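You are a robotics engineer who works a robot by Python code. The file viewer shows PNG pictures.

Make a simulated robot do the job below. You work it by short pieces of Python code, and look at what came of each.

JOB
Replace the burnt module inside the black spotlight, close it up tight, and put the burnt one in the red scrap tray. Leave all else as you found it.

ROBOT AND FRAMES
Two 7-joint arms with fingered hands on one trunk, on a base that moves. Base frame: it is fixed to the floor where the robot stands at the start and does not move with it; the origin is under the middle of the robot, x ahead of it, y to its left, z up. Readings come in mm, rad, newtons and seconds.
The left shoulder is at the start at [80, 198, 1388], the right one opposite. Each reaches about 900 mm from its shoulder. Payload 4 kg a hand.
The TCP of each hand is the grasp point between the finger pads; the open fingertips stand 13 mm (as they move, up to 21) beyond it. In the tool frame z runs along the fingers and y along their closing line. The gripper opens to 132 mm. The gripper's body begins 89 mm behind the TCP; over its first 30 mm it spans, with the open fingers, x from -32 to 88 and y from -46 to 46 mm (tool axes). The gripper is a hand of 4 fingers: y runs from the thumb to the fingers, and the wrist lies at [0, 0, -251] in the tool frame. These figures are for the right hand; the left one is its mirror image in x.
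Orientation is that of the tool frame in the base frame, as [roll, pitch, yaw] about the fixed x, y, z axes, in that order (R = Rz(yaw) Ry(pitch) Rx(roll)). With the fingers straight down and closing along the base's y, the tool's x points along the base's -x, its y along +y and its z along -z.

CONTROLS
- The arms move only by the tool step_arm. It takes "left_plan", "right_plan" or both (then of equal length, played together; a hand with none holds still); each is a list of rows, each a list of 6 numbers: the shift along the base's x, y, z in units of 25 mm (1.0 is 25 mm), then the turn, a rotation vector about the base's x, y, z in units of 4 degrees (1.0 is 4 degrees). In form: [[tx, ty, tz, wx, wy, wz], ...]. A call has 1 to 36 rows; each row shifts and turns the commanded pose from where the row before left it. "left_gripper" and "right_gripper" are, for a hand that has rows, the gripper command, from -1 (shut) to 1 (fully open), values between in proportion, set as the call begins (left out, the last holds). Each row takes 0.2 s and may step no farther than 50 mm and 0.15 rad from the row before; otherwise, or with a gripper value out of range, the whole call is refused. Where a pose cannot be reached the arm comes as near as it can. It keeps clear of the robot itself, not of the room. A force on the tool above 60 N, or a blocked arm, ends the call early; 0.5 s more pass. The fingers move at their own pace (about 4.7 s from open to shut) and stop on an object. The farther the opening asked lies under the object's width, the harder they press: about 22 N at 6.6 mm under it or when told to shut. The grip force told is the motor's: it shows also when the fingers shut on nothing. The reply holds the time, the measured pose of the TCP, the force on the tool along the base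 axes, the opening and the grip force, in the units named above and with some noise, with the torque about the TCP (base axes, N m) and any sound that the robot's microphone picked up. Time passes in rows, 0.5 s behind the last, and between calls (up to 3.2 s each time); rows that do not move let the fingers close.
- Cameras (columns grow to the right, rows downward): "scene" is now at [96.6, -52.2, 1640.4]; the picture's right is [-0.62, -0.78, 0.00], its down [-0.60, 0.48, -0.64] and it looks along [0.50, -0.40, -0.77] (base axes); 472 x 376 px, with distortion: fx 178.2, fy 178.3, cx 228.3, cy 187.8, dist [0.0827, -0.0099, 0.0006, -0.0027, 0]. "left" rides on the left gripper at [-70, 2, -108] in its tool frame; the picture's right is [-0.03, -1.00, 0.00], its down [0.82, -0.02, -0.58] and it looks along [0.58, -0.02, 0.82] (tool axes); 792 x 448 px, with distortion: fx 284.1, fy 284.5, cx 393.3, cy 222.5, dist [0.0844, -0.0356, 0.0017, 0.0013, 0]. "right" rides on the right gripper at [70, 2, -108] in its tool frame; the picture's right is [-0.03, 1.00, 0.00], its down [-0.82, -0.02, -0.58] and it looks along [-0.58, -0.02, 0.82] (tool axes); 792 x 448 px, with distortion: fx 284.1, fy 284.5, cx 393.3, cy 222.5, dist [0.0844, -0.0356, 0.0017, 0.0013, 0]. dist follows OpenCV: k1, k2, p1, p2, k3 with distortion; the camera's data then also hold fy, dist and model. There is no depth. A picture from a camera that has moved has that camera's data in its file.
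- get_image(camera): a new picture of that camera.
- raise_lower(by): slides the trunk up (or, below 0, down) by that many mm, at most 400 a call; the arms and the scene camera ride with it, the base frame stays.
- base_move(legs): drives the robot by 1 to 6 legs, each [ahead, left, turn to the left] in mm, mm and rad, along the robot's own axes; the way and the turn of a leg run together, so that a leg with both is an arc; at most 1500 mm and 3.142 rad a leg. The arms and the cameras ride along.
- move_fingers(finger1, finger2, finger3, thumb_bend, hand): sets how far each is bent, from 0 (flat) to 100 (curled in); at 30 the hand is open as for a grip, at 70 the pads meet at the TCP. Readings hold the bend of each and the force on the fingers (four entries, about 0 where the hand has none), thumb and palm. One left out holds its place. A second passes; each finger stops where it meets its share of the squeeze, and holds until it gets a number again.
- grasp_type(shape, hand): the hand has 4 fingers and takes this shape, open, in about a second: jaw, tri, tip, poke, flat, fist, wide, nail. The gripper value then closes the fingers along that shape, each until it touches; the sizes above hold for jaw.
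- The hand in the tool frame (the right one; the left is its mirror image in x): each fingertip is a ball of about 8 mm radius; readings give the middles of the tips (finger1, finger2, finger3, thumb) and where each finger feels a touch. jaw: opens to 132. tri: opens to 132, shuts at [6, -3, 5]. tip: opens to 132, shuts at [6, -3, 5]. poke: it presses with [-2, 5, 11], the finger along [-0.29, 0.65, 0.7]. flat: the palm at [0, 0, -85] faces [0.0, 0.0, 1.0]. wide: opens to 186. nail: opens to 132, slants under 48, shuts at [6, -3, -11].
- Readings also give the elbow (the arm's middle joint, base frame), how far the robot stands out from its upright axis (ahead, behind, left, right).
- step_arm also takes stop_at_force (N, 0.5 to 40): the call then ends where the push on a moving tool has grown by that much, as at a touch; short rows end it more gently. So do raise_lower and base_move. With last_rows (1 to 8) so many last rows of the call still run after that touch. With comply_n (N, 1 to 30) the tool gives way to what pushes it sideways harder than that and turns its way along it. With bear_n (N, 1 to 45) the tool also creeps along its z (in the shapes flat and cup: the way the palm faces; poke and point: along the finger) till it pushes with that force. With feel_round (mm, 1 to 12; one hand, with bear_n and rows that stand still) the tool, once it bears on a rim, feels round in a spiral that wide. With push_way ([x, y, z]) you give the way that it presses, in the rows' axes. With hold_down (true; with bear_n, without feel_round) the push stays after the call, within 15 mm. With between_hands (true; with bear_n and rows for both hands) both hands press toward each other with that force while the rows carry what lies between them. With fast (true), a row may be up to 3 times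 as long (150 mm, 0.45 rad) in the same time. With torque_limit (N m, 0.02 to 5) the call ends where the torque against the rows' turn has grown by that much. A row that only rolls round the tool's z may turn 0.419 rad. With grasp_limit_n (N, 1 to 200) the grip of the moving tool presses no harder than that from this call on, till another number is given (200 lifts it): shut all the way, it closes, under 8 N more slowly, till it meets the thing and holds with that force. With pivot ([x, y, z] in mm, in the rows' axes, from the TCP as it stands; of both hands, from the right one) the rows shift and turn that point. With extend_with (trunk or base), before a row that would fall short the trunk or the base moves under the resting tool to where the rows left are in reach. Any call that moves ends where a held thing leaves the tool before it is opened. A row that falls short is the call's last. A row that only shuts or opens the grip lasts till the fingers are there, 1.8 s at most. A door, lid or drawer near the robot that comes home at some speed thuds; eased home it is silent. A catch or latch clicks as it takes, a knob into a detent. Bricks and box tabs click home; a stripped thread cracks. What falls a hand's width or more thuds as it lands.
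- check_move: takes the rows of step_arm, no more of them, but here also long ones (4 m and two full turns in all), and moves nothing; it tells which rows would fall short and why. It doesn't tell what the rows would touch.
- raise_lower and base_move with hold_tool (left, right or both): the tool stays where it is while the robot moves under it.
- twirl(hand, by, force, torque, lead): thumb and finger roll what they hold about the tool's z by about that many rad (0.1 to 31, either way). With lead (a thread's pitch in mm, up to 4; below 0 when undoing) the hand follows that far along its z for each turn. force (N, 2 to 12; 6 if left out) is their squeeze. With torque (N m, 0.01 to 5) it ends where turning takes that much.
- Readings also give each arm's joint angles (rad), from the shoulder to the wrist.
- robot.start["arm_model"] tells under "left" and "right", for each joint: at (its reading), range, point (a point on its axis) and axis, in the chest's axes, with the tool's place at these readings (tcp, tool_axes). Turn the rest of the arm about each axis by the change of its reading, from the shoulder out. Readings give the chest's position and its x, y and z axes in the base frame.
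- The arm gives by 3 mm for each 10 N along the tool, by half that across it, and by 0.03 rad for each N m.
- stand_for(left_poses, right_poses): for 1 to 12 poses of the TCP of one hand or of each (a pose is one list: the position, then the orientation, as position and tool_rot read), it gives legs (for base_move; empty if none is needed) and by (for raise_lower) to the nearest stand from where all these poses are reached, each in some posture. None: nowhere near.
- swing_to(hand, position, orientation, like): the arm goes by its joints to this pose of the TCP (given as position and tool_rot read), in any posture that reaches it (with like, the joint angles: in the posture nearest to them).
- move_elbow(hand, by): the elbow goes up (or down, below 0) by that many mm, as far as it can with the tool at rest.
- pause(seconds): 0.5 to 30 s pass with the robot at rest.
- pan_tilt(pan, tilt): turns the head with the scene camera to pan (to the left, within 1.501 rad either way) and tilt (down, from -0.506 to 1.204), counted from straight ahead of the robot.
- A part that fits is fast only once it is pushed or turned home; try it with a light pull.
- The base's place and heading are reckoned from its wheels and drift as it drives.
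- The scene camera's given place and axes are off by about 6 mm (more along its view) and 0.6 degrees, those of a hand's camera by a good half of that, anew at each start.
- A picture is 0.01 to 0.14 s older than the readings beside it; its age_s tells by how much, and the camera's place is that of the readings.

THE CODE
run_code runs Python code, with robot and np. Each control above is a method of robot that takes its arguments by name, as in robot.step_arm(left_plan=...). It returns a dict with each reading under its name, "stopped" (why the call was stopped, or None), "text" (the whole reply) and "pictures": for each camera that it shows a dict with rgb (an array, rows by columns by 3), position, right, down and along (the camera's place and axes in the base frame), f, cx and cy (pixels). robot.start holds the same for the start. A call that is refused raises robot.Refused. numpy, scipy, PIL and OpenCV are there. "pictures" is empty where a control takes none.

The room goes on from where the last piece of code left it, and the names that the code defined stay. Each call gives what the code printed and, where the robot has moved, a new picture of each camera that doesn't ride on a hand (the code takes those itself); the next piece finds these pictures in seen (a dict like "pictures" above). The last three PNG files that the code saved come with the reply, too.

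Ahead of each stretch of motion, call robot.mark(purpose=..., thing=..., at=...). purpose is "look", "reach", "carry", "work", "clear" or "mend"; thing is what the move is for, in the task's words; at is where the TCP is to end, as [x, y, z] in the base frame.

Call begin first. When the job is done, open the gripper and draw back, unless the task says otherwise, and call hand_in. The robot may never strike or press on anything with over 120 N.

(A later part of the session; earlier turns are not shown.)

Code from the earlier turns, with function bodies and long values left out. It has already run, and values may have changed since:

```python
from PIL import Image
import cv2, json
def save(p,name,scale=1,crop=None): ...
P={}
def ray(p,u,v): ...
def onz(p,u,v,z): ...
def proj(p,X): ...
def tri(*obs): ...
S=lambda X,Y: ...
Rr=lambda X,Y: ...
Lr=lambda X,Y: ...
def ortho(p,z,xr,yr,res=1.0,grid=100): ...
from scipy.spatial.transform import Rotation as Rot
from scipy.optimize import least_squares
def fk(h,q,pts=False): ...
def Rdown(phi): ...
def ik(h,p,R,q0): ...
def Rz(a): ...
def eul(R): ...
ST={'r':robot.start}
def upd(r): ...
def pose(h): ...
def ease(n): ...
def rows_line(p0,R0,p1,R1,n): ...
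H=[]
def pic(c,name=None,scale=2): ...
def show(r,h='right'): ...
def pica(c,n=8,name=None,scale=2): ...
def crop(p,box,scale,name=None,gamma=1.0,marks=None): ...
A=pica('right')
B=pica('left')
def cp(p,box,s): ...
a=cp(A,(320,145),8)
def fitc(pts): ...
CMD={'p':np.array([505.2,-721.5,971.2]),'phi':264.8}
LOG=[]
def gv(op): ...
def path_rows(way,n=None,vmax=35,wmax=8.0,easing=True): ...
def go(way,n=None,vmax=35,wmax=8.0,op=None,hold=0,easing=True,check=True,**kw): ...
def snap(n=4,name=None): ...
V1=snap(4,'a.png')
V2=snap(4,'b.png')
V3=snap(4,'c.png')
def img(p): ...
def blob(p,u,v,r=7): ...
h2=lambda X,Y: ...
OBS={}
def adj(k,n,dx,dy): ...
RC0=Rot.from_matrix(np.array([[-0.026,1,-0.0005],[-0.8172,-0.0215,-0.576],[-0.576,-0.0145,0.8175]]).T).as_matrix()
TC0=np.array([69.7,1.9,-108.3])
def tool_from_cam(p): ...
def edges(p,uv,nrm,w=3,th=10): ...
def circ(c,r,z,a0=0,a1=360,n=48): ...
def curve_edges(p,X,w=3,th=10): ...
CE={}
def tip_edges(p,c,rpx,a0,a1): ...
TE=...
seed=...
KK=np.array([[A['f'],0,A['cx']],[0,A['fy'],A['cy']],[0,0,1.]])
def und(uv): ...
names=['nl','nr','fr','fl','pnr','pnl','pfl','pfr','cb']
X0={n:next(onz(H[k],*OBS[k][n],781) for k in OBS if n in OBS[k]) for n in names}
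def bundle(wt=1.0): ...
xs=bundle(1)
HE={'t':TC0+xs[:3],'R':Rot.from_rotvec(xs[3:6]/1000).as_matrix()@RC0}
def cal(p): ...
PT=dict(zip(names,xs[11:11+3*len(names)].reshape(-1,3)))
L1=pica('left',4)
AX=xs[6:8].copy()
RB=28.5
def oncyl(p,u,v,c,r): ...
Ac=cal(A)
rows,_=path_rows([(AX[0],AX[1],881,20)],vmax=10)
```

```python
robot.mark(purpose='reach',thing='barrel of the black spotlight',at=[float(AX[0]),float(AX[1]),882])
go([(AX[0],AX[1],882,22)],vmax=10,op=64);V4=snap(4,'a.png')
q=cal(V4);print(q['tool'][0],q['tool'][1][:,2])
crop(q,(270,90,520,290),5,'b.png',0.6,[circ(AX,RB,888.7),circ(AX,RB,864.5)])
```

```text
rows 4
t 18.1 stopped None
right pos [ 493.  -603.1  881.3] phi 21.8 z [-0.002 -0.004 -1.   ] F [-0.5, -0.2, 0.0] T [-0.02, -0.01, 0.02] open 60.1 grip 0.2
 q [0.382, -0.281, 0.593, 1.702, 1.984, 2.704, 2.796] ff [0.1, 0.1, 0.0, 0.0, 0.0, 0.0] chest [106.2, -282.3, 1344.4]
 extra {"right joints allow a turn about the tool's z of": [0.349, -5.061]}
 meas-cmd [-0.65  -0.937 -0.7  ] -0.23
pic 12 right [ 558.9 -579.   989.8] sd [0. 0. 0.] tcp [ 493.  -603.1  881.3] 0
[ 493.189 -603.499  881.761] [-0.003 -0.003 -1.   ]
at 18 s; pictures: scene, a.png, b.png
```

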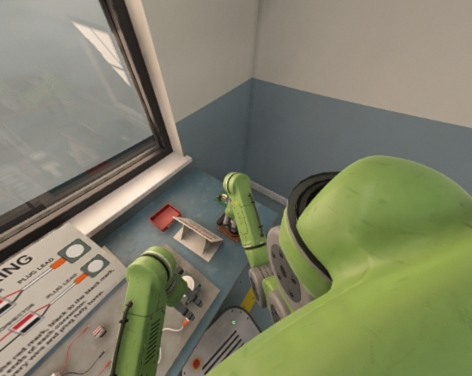

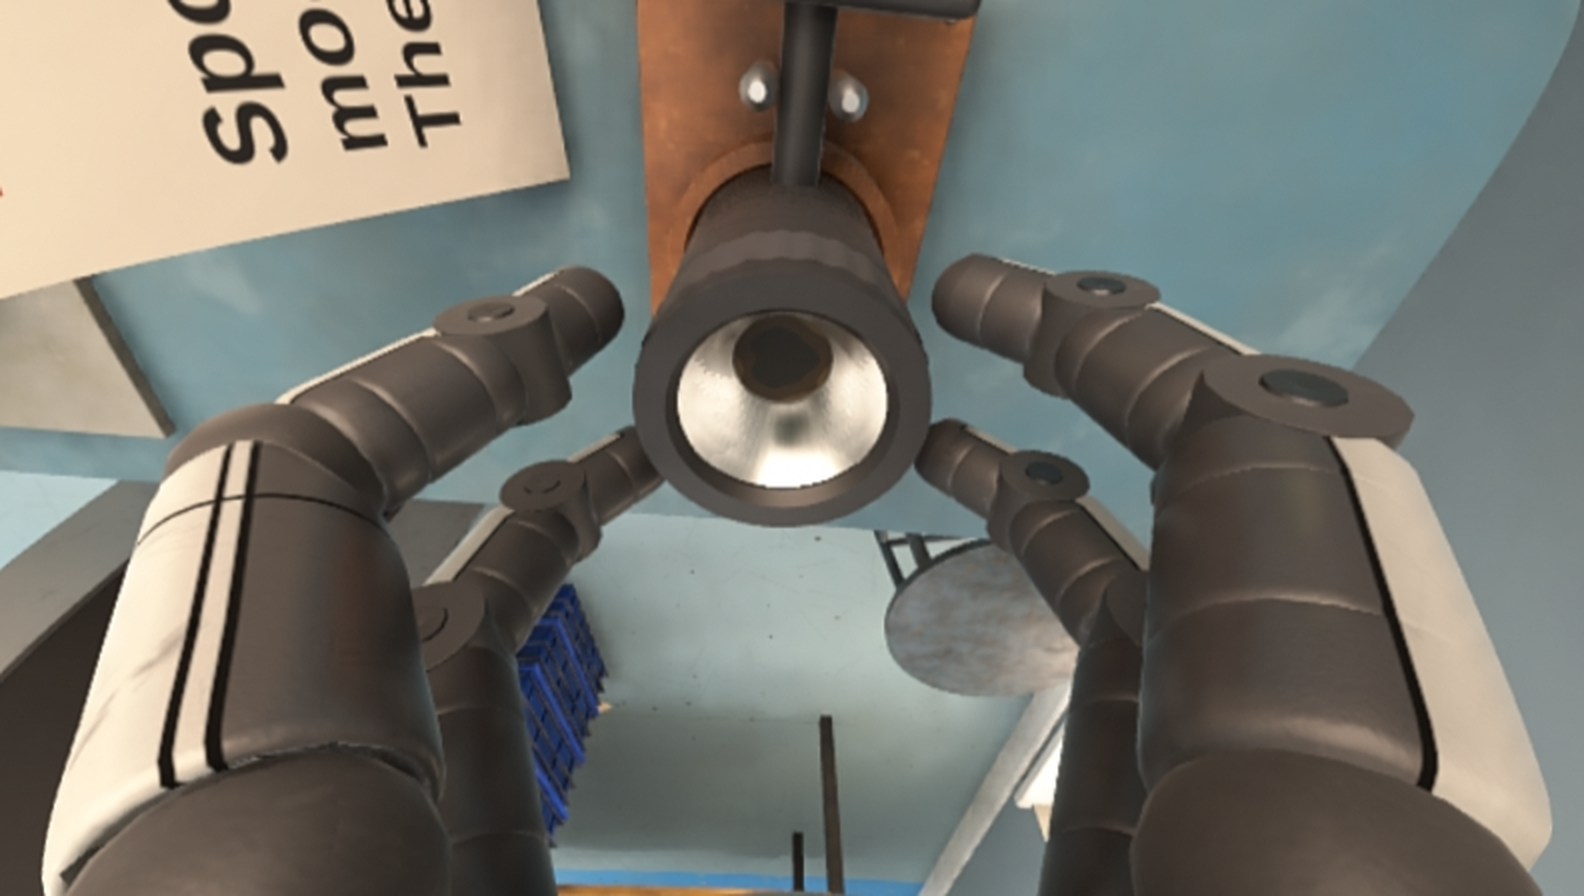

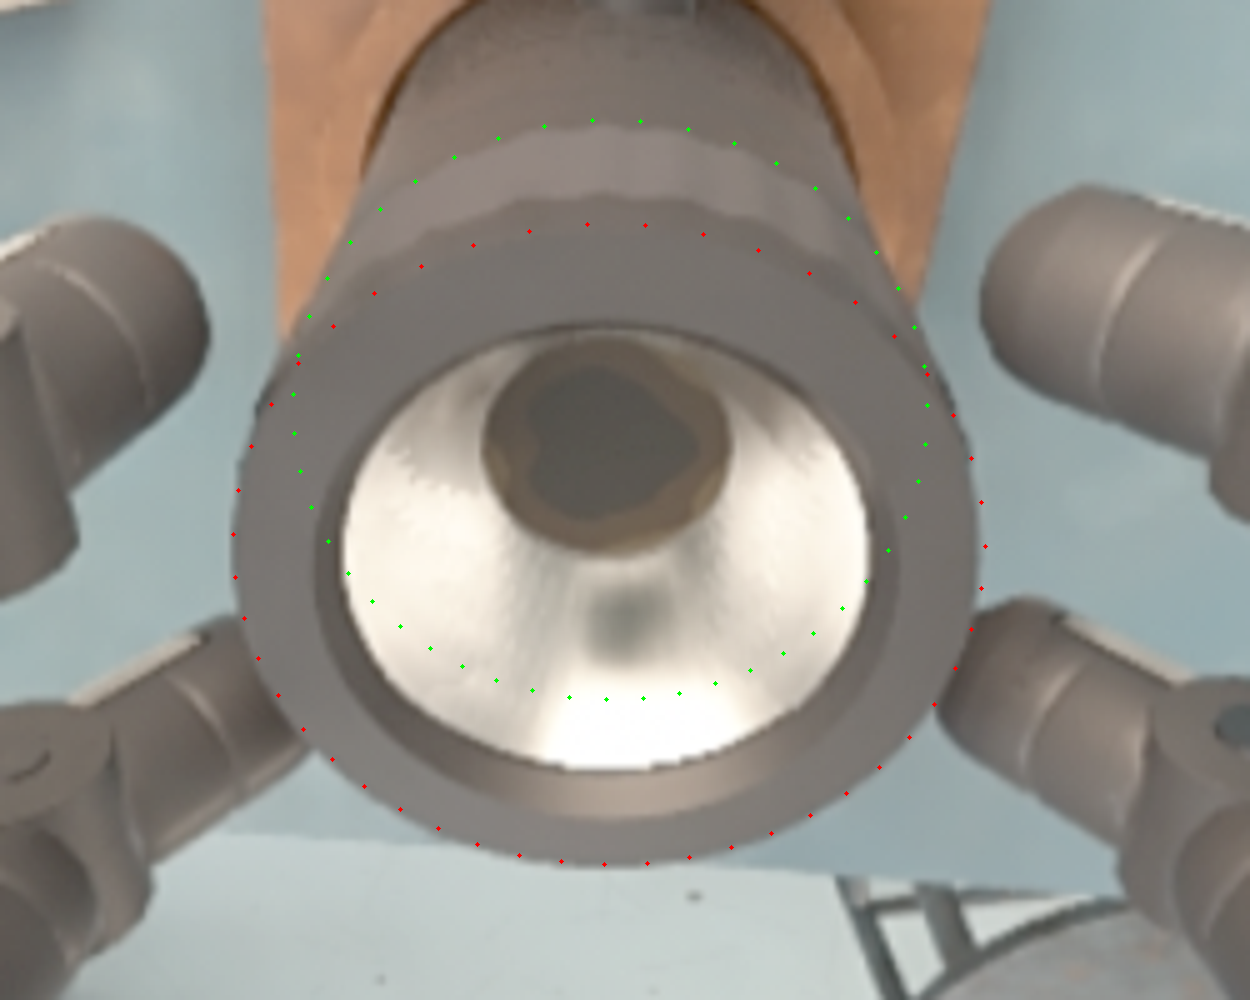

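```python
CMD['p']=np.array([493.3,-603.2,881.8])
r=go([(AX[0],AX[1],881.8,22)],n=1,op=0,hold=4,check=False);print(r['right_fingertips']);V5=snap(2)
robot.mark(purpose='work',thing='barrel of the black spotlight',at=[float(AX[0]),float(AX[1]),884])
if r['right_opening']>40 and np.linalg.norm(r['right_ft_force'])<12:
    r=go([(AX[0],AX[1],881.9,62)],n=5,easing=False,torque_limit=1.5);print(r['text']);V6=snap(4,'a.png')
    q=cal(V6);crop(q,(270,20,520,290),4,'b.png',0.6,[circ(AX,RB,888.7),circ(AX,RB,864.5)])
```

```text
rows 5
t 19.9 stopped None
right pos [ 493.5 -601.   880.1] phi 21.9 z [-0.003 -0.002 -1.   ] F [-0.1, -0.1, -0.8] T [-0.01, 0.07, 0.0] open 41.8 grip 22.1
 q [0.375, -0.281, 0.593, 1.702, 1.983, 2.705, 2.798] ff [21.2, 21.3, 19.6, 0.0, 20.3, 0.0] chest [106.2, -282.4, 1344.4]
 extra {'left_mean force': [0.11, 0.1, -0.19], 'right_mean force': [-0.56, -0.5, 0.35], 'right_touch': [[15.8, 24.0, 4.9], [-15.9, 23.3, 5.1], [-15.8, -23.9, 4.9], [16.0, -24.0, 3.9]], "right joints allow a turn about the tool's z of": [0.349, -5.061]}
 meas-cmd [-0.15   1.163 -1.7  ] -0.11
[[17.7, 27.8, 5.6], [-17.4, 27.6, 4.9], [-18.3, -28.3, 4.7], [19.2, -28.2, 3.9]]
pic 13 right [ 560.4 -577.7  989.3] sd [0. 0. 0.] tcp [ 493.5 -601.   880.1] 0
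rows 5
t 21.3 stopped None
right pos [ 495.3 -602.3  880.1] phi 62.1 z [-0.007 -0.002 -1.   ] F [0.2, -0.6, 0.0] T [-0.01, 0.03, -0.04] open 41.8 grip 22.1
 q [0.379, -0.346, 0.723, 1.606, 2.042, 2.635, 2.154] ff [21.7, 21.1, 20.1, 0.0, 21.0, 0.0] chest [106.4, -282.5, 1344.4]
 extra {'right_touch': [[16.1, 24.7, 5.2], [-15.9, 24.3, 5.0], [-15.4, -23.7, 4.4], [16.0, -24.3, 3.5]], "right joints allow a turn about the tool's z of": [1.047, -4.363]}
 meas-cmd [ 1.65  -0.137 -1.8  ] 0.11
t: 21.3
left_position: [389.5, -274.6, 935.4]
left_tool_rot: [3.141, 0.0, -1.273]
left_ft_force: [0.8, -0.4, -0.2]
left_torque: [-0.03, -0.01, 0.01]
left_opening: 131.8
left_finger_force: 0.1
left_shape: jaw
left_bend: [30.0, 30.0, 30.0, 30.0]
left_finger forces: [0.1, 0.0, 0.1, 0.1, 0.0, 0.1]
left_fingertips: [[-17.7, 74.1, 4.2], [18.6, 74.3, 4.9], [17.6, -74.4, 4.8], [-18.1, -74.3, 5.1]]
left_joint angles: [-0.757, -0.688, 1.091, 1.662, 1.829, 2.88, -0.257]
left_elbow: [181.8, -79.3, 1076.1]
right_position: [495.3, -602.3, 880.1]
right_tool_rot: [-3.136, 0.005, 1.084]
right_ft_force: [0.2, -0.6, 0.0]
right_torque: [-0.01, 0.03, -0.04]
right_opening: 41.8
right_finger_force: 22.1
right_shape: jaw
right_bend: [58.0, 58.0, 58.0, 57.0]
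right_finger forces: [21.7, 21.1, 20.1, 0.0, 21.0, 0.0]
right_fingertips: [[17.7, 27.8, 5.6], [-17.4, 27.6, 4.9], [-18.3, -28.3, 4.7], [19.2, -28.2, 3.9]]
right_touch: [[16.1, 24.7, 5.2], [-15.9, 24.3, 5.0], [-15.4, -23.7, 4.4], [16.0, -24.3, 3.5]]
right_joint angles: [0.379, -0.346, 0.723, 1.606, 2.042, 2.635, 2.154]
right_elbow: [223.2, -490.3, 1045.4]
right joints allow a turn about the tool's z of: [1.047, -4.363]
trunk travel left (down, up): [-755.0, 85.0]
robot x, y, heading: [104.1, -278.3, -0.001]
stands out: [459.0, 275.0, 355.0, 376.0]
chest position: [106.4, -282.5, 1344.4]
chest axes: [[1.0, 0.0003, -0.0013], [-0.0003, 1.0, 0.0008], [0.0013, -0.0008, 1.0]]
head pan, tilt: [-0.67, 0.874]
pic 14 right [ 529.9 -542.3  989.9] sd [0. 0. 0.] tcp [ 495.3 -602.3  880.1] 0
at 21 s; pictures: scene, a.png, b.png
```

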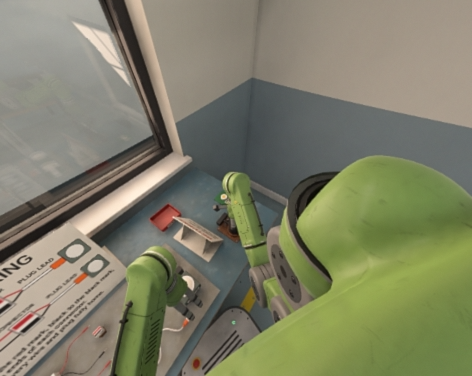

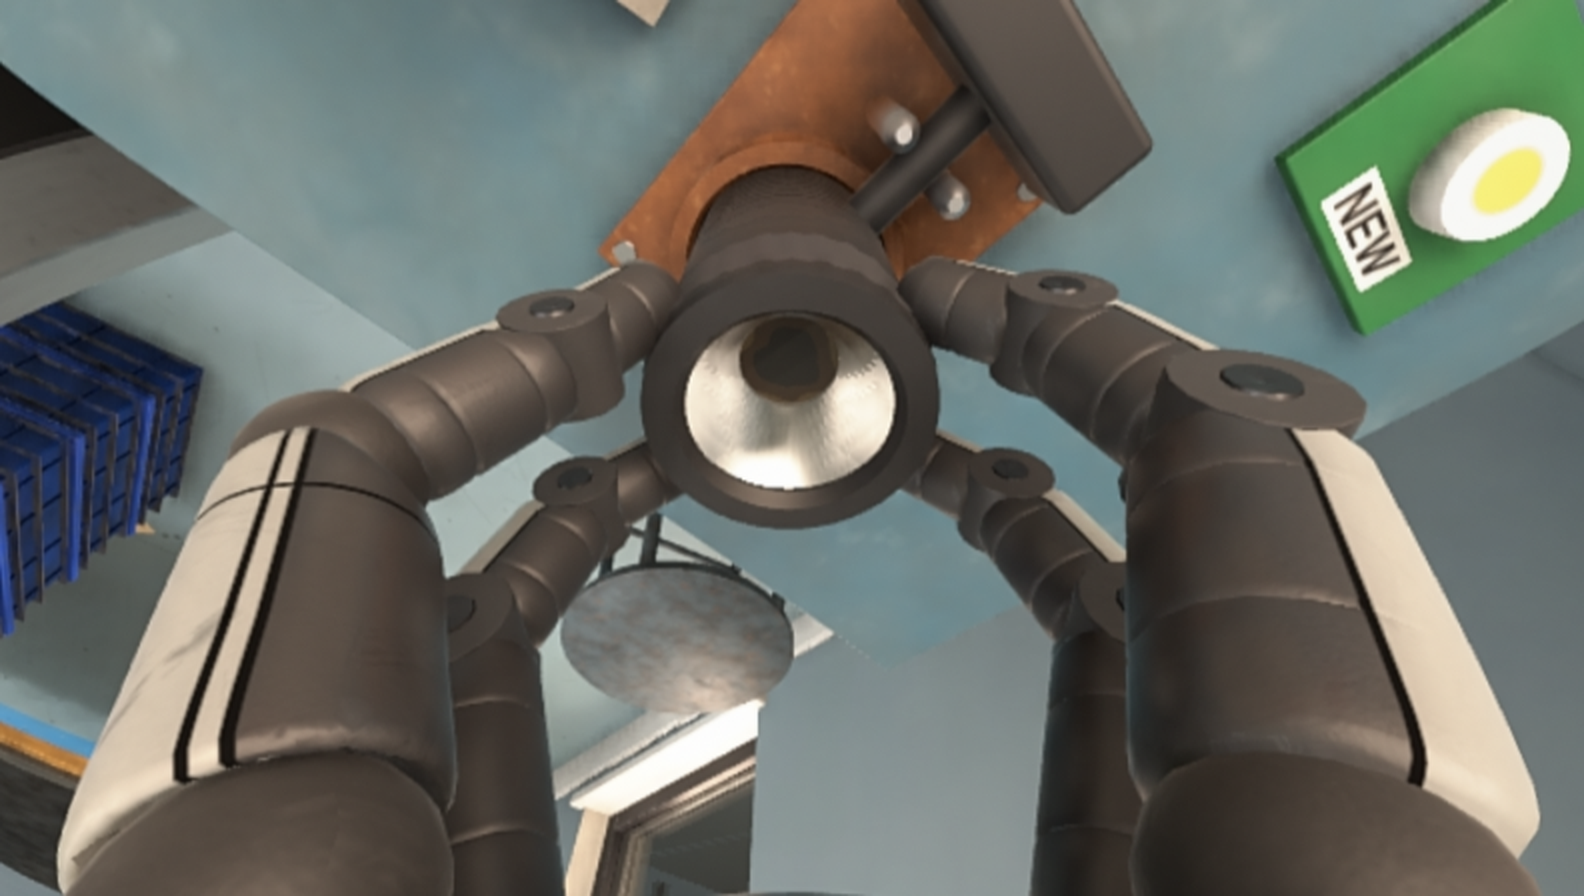

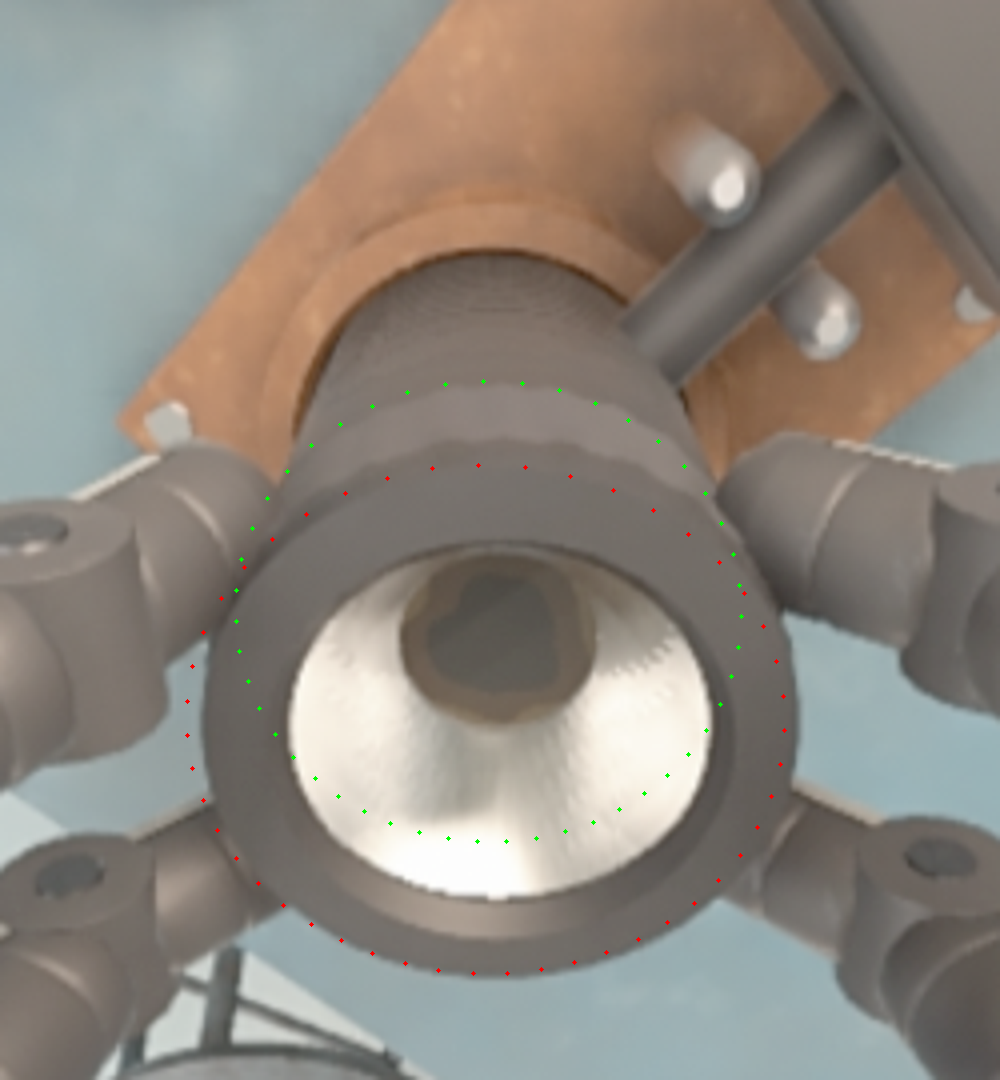

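```python
r=go([(AX[0]-.4,AX[1],882.7,200)],wmax=18,torque_limit=1.0);V7=snap(4,'a.png');print(cal(V7)['tool'][0])
L2=pica('left',4)
Image.fromarray(np.hstack([crop(L,(340,310,450,448),6,None,0.6) for L in (L1,L2)])).save('b.png')
```

```text
rows 10
t 23.7 stopped None
right pos [ 493.9 -601.9  881.9] phi 200.1 z [-0.008  0.001 -1.   ] F [0.0, -0.4, 1.1] T [-0.02, 0.03, -0.04] open 41.8 grip 21.8
 q [0.379, -0.557, 1.108, 1.311, 2.246, 2.379, -0.052] ff [21.6, 21.9, 21.7, 0.1, 22.8, 0.1] chest [107.0, -282.3, 1348.0]
 extra {'right_touch': [[15.8, 24.8, 5.4], [-15.9, 23.9, 5.0], [-15.5, -24.0, 4.7], [16.1, -24.3, 5.1]], "right joints allow a turn about the tool's z of": [3.316, -1.92]}
 meas-cmd [ 0.65   0.263 -0.8  ] 0.14
pic 15 right [ 428.8 -624.7  991.4] sd [0. 0. 0.] tcp [ 493.9 -601.9  881.9] 0
[ 494.45  -602.311  882.867]
pic 16 left [ 367.  -209.3 1043.4] sd [0. 0. 0.] tcp [ 493.9 -601.9  881.9] 0
at 24 s; pictures: scene, a.png, b.png
```

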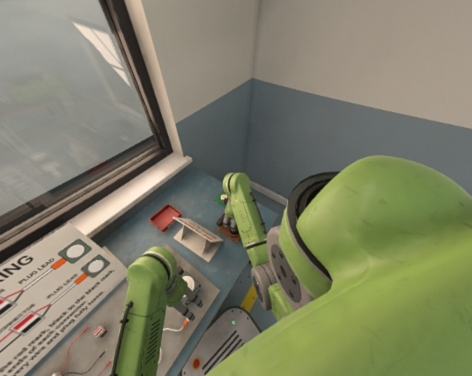

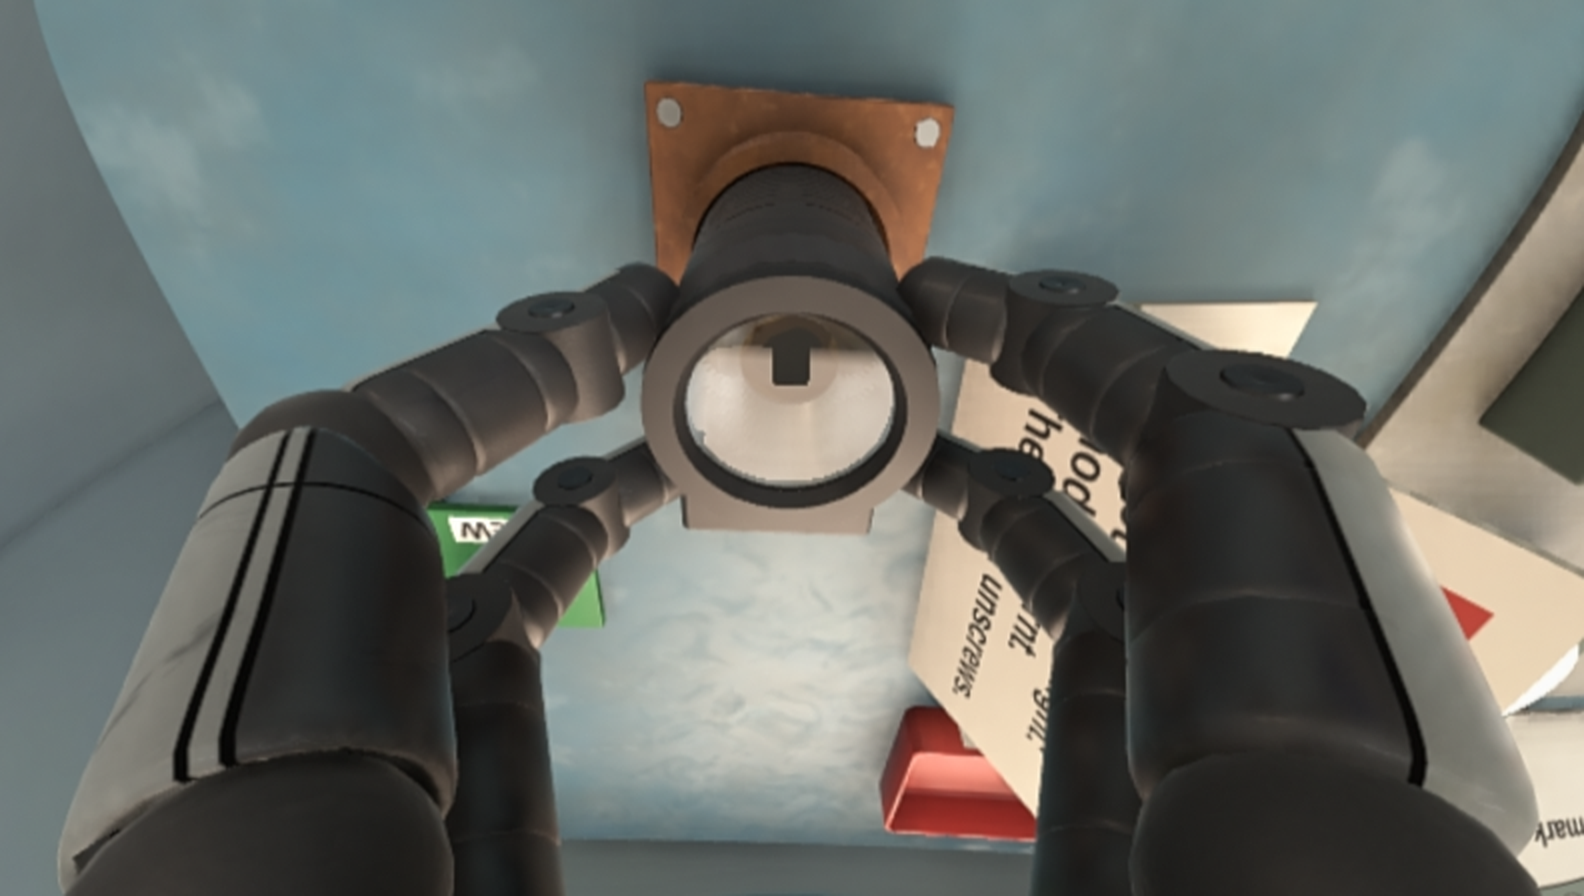

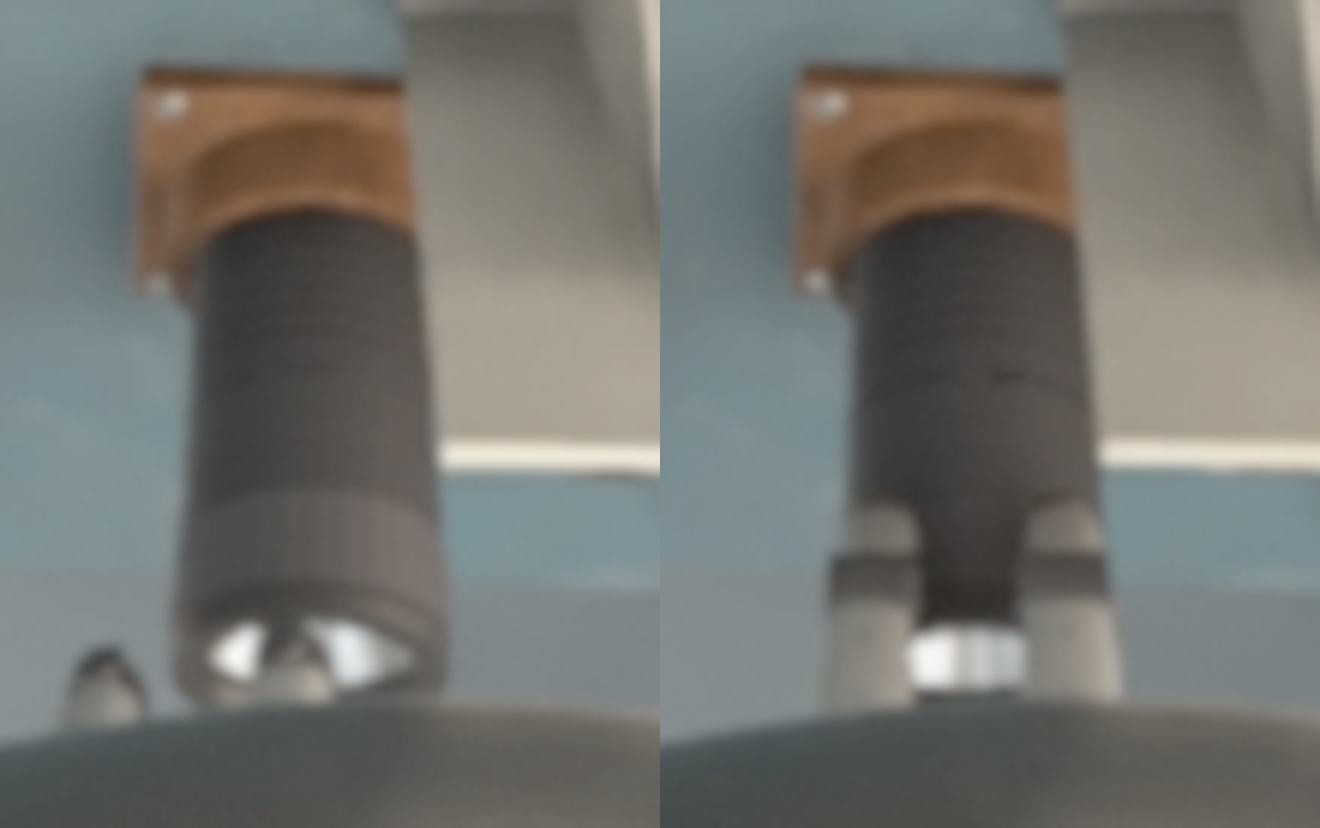

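```python
r=go([(AX[0]-.4,AX[1],883.9,358)],wmax=20,torque_limit=1.0);V8=snap(4,'a.png');print(cal(V8)['tool'][0])
L3=pica('left',8)
def enh(L,box=(355,315,430,435),s=7,lo=20,hi=110):
    g=img(L).mean(2)[box[1]:box[3],box[0]:box[2]];g=cv2.resize(g.astype('f'),None,fx=s,fy=s,interpolation=cv2.INTER_CUBIC);return (np.clip((g-lo)/(hi-lo),0,1)*255).astype(np.uint8)[::-1,::-1]
Image.fromarray(np.hstack([enh(L,lo=15,hi=70) for L in (B,L2,L3)])).save('b.png')
```

```text
rows 10
t 26.9 stopped None
right pos [ 492.3 -601.9  882.6] phi 357.8 z [-0.004 -0.002 -1.   ] F [0.8, 0.1, -5.1] T [-0.02, 0.09, -0.02] open 42.0 grip 22.0
 q [0.377, -0.74, 1.459, 1.028, 2.375, 2.176, -2.672] ff [21.7, 21.6, 21.8, 0.1, 22.2, 0.0] chest [106.4, -282.3, 1344.3]
 extra {'right_touch': [[15.8, 23.9, 4.9], [-16.7, 23.7, 5.0], [-15.7, -24.3, 5.0], [16.0, -24.0, 4.9]], "right joints allow a turn about the tool's z of": [6.109, 0.0]}
 meas-cmd [-0.95   0.263 -1.3  ] -0.23
pic 17 right [ 564.875 -607.125  992.2  ] sd [0.043 0.043 0.   ] tcp [ 492.3 -601.9  882.6] 0
[ 494.55  -602.858  884.372]
pic 18 left [ 366.4 -208.4 1044.7] sd [0. 0. 0.] tcp [ 492.3 -601.9  882.6] 0
at 27 s; pictures: scene, a.png, b.png
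```

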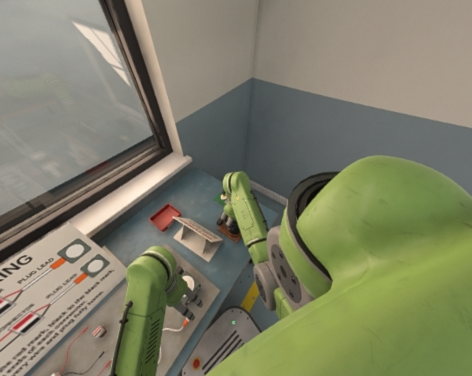

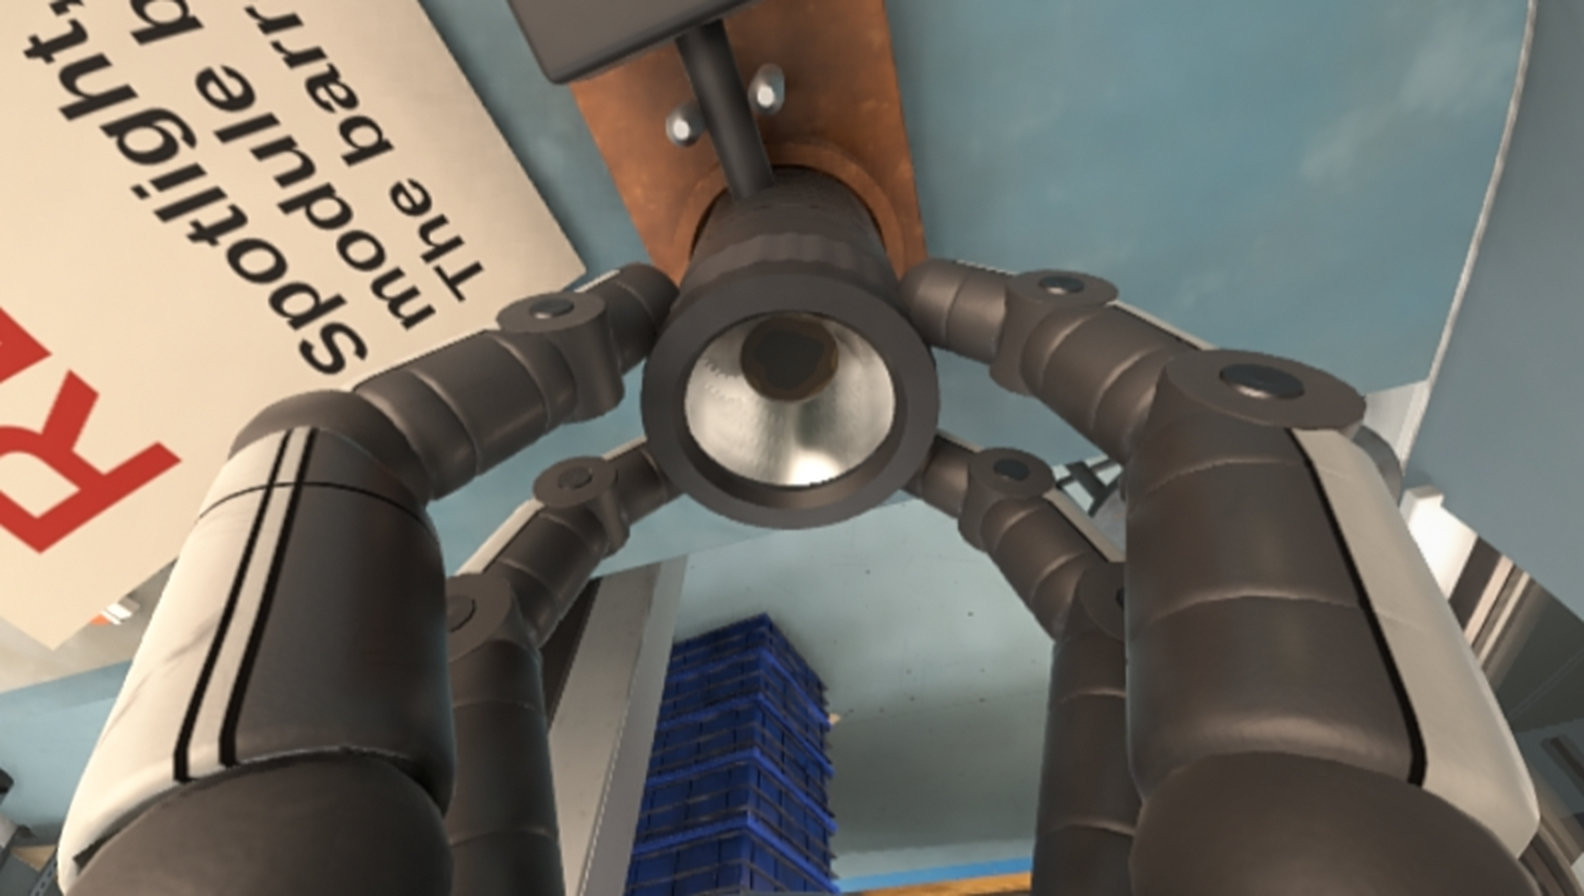

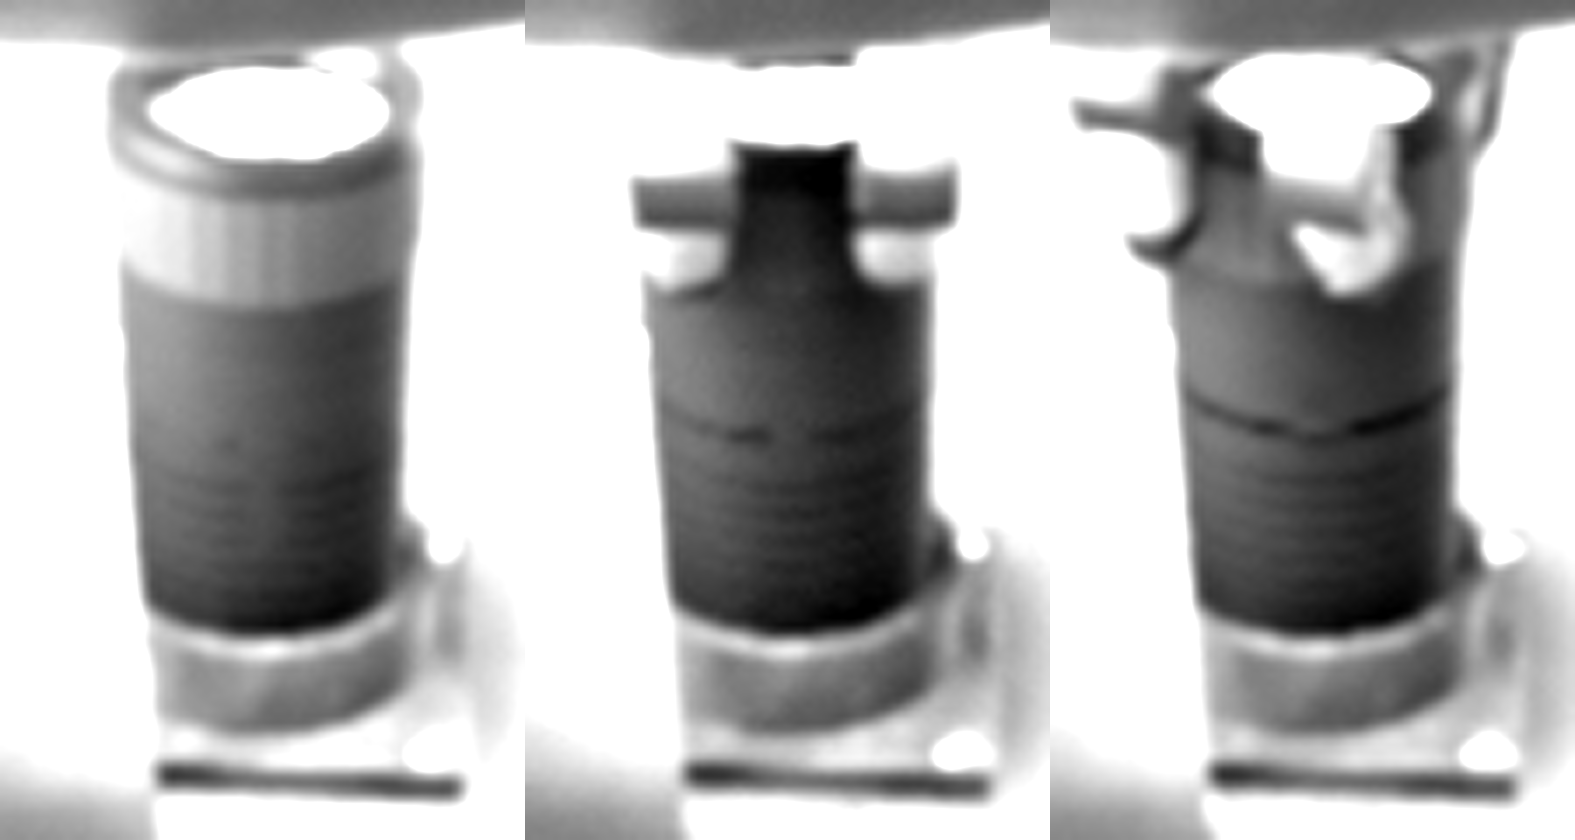

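```python
def go(way,n=None,vmax=35,wmax=8.0,op=None,hold=0,pre=0,easing=True,check=True,**kw):
    rows,end=path_rows(way,n,vmax,wmax,easing);rows=[[0.]*6]*pre+rows+[[0.]*6]*hold
    if check:
        t=robot.check_move(right_plan=rows)['text']
        if not t.startswith('every row'): raise Exception(t)
    if op is not None: kw['right_gripper']=gv(op)
    r=upd(robot.step_arm(right_plan=rows,**kw));print('rows',len(rows));show(r)
    p,R=pose('right');ph=np.degrees(np.arctan2(R[1,0],R[0,0]))
    if r['stopped']:
        q=r['right_joint angles'];mid=200-57.3*(q[6]+0.05+(q[0]-.38)-(q[4]-2.246))
        CMD['p']=p.copy();CMD['phi']=mid+(ph-mid+180)%360-180
    else:
        CMD['p']=end[:3].copy();CMD['phi']=end[3]
        print(' meas-cmd',p-CMD['p'],round((ph-CMD['phi']+180)%360-180,2))
    LOG.append((CMD['p'].copy(),CMD['phi'],r));return r
def grip(op,rows=1,**kw):
    r=upd(robot.step_arm(right_plan=[[0.]*6]*rows,right_gripper=gv(op),**kw));show(r);return r
r=go([(AX[0]-.6,AX[1]+.2,883.0,22)],wmax=22,op=62,pre=1);V9=snap(4,'a.png');q=cal(V9);print(q['tool'][0])
L4=pica('left',8)
Image.fromarray(np.hstack([enh(L,lo=15,hi=70) for L in (B,L3,L4)])).save('b.png')
crop(q,(270,20,520,290),4,'c.png',0.6,[circ(AX,RB,888.7),circ(AX,RB,864.5)])
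```

```text
rows 21
t 33.6 stopped None
right pos [ 493.3 -599.7  881.9] phi 22.1 z [-0.005 -0.005 -1.   ] F [0.3, 0.8, 0.0] T [-0.01, -0.02, 0.03] open 62.5 grip 0.0
 q [0.372, -0.195, 0.44, 1.792, 1.913, 2.782, 2.731] ff [0.1, 0.0, 0.1, 0.0, 0.1, 0.0] chest [107.3, -282.7, 1347.8]
 extra {"right joints allow a turn about the tool's z of": [0.349, -5.236]}
 meas-cmd [ 0.25   2.263 -1.1  ] 0.06
pic 19 right [ 561.7 -576.5  989.1] sd [0. 0. 0.] tcp [ 493.3 -599.7  881.9] 0
[ 495.617 -601.282  881.352]
pic 20 left [ 366.2 -208.2 1044.7] sd [0. 0. 0.] tcp [ 493.3 -599.7  881.9] 0
at 34 s; pictures: scene, a.png, b.png, c.png
```

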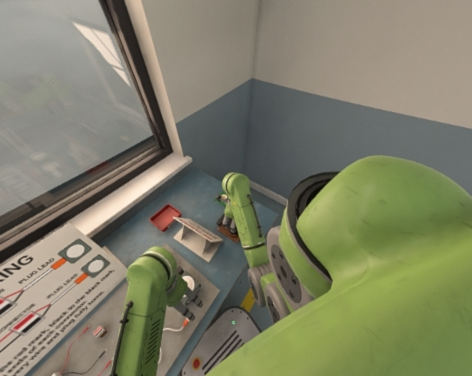

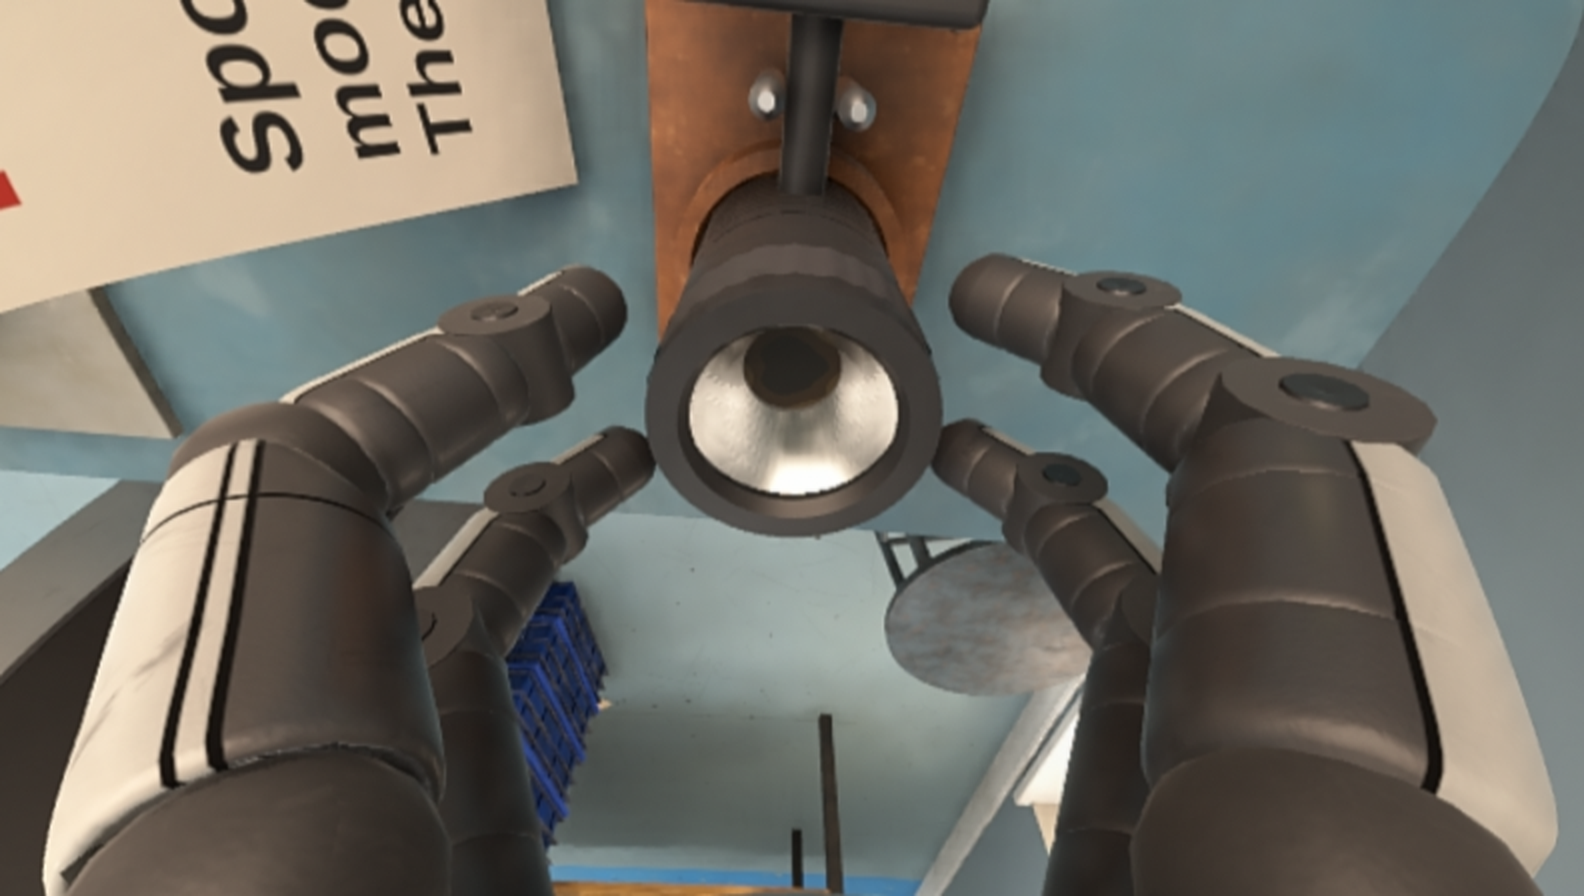

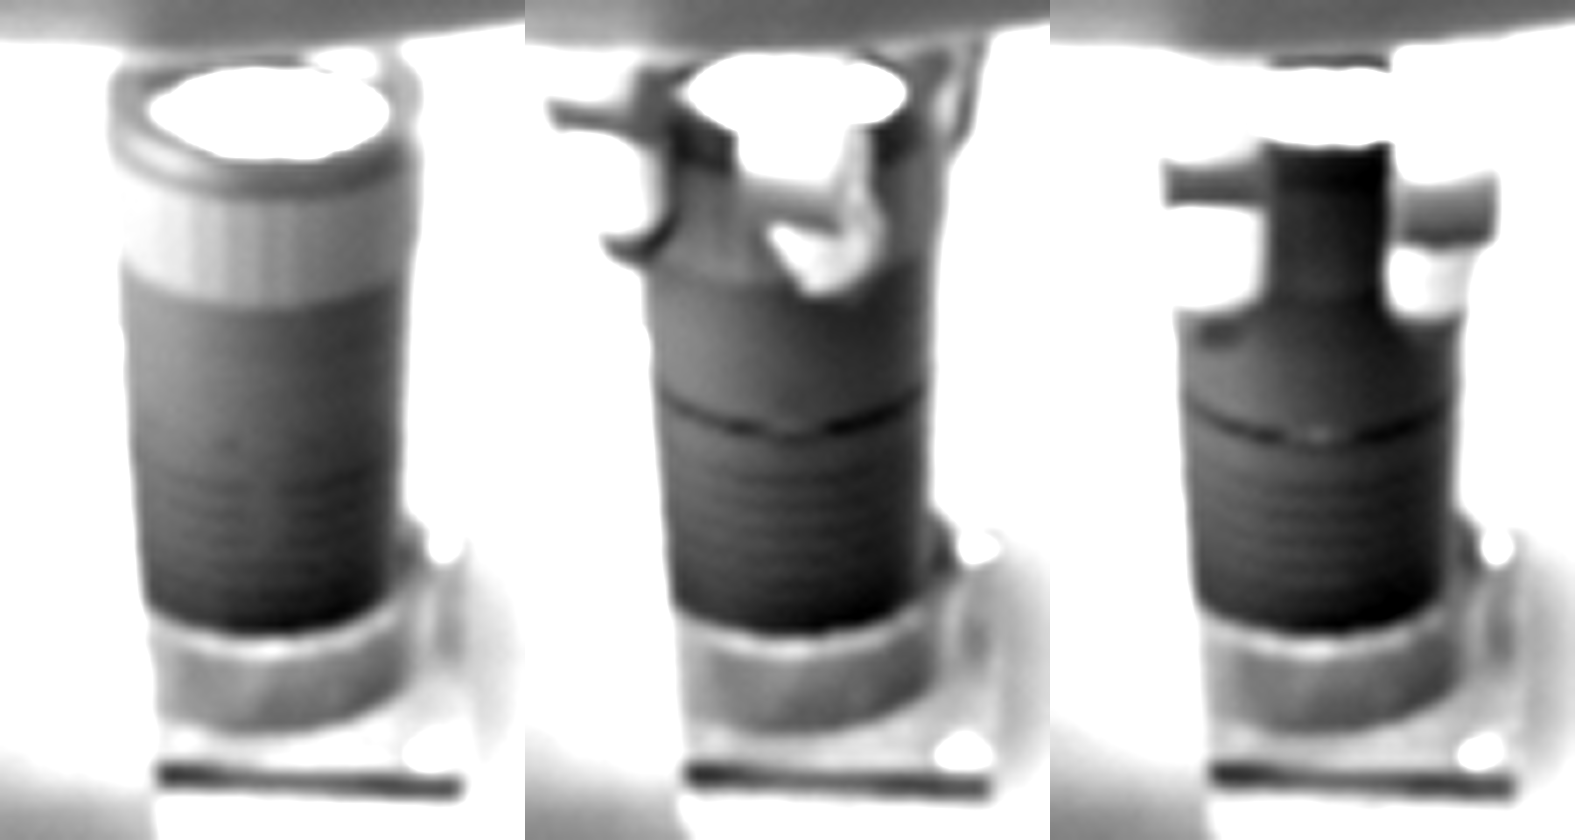

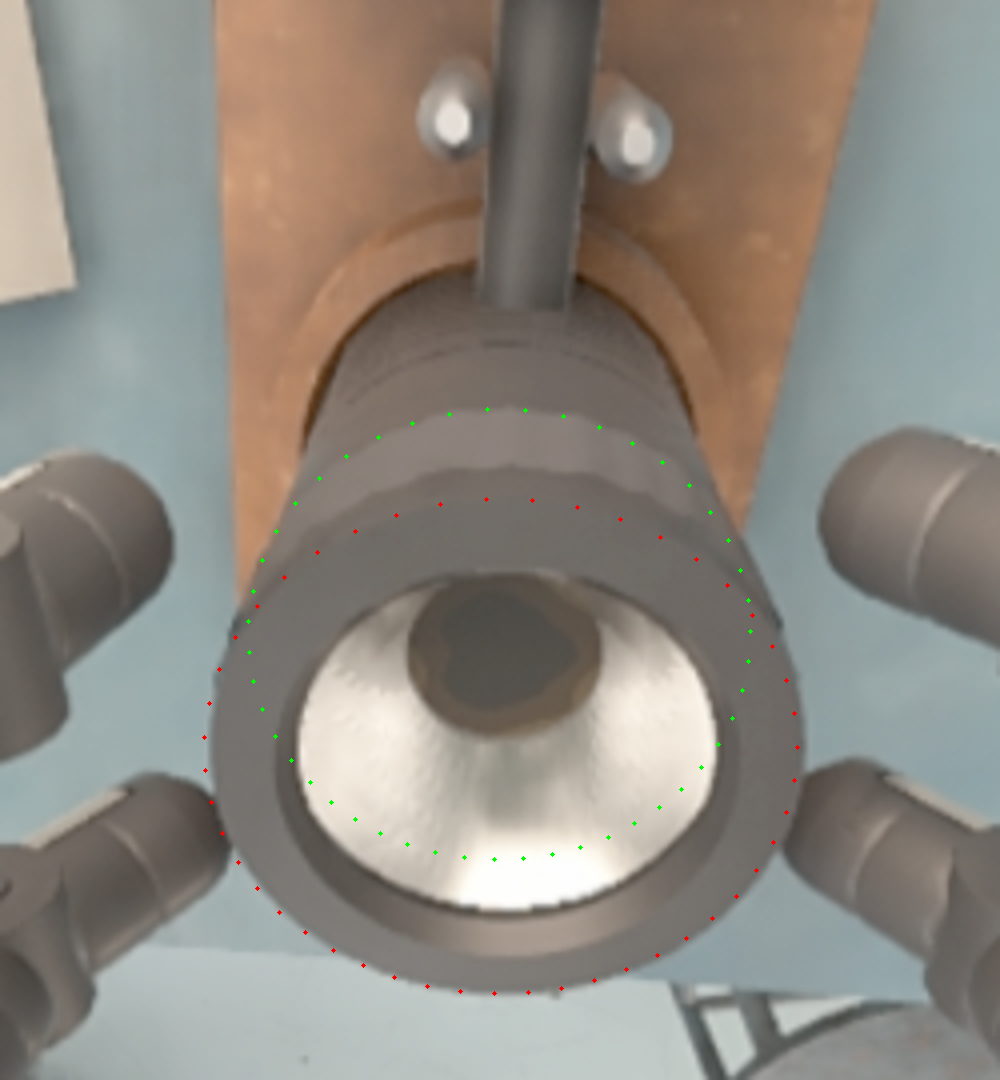

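```python
def fit_ring(q,c0,r,z0,span=95,w=3,th=8,free='z',an=None,ret=False):
    c=np.array([c0[0],c0[1],z0 if free=='z' else r],float)
    for it,ww in enumerate((w,2,1.5)):
        d=c[:2]-q['position'][:2];a0=np.degrees(np.arctan2(d[1],d[0])) if an is None else an
        rr,zz=(r,c[2]) if free=='z' else (c[2],z0)
        E=curve_edges(q,circ(c,rr,zz,a0-span,a0+span,60),ww,th)
        W=und(E)@np.array([q['right'],q['down'],q['along']]);o=q['position']
        def f(x):
            rr,zz=(r,x[2]) if free=='z' else (x[2],z0)
            Q=o+W*((zz-o[2])/W[:,2])[:,None];return np.linalg.norm(Q[:,:2]-x[:2],axis=1)-rr
        s=least_squares(f,c,loss='cauchy',f_scale=.2);c=s.x
    return (c,len(E),round(float(np.median(np.abs(s.fun))),2))
for V in (V3,V4,V5,V6,V7,V8,V9):
    q=cal(V);T,R=q['tool'];c1=fit_ring(q,T[:2],28.45,888.7 if V in(V3,V4) else T[2]+7,w=5)
    print(T,c1,'in tool',R.T@(c1[0]-T))
for V,ps in ((V4,[(758,89),(851,100)]),(V9,[(767,100),(858,112)]),(V8,[(681,128),(766,95)]),(V6,[(903,134),(956,202)]),(V3,[(824,81),(894,119)]),(V2,[(935,193),(927,257)])):
    q=cal(V);print([onz(q,*blob(V,*h2(*x),r=6),833) for x in ps])
```

```text
[ 492.499 -602.658  915.677] (array([ 493.554, -602.438,  888.608]), 60, 0.04) in tool [ 0.905  0.399 27.073]
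Traceback (most recent call last):
  File "code26", line 15, in <module>
    q=cal(V);T,R=q['tool'];c1=fit_ring(q,T[:2],28.45,888.7 if V in(V3,V4) else T[2]+7,w=5)
                                                              ^^^^^^^^^^^
ValueError: The truth value of an array with more than one element is ambiguous. Use a.any() or a.all()
at 34 s; pictures: none, as the robot has not moved
```

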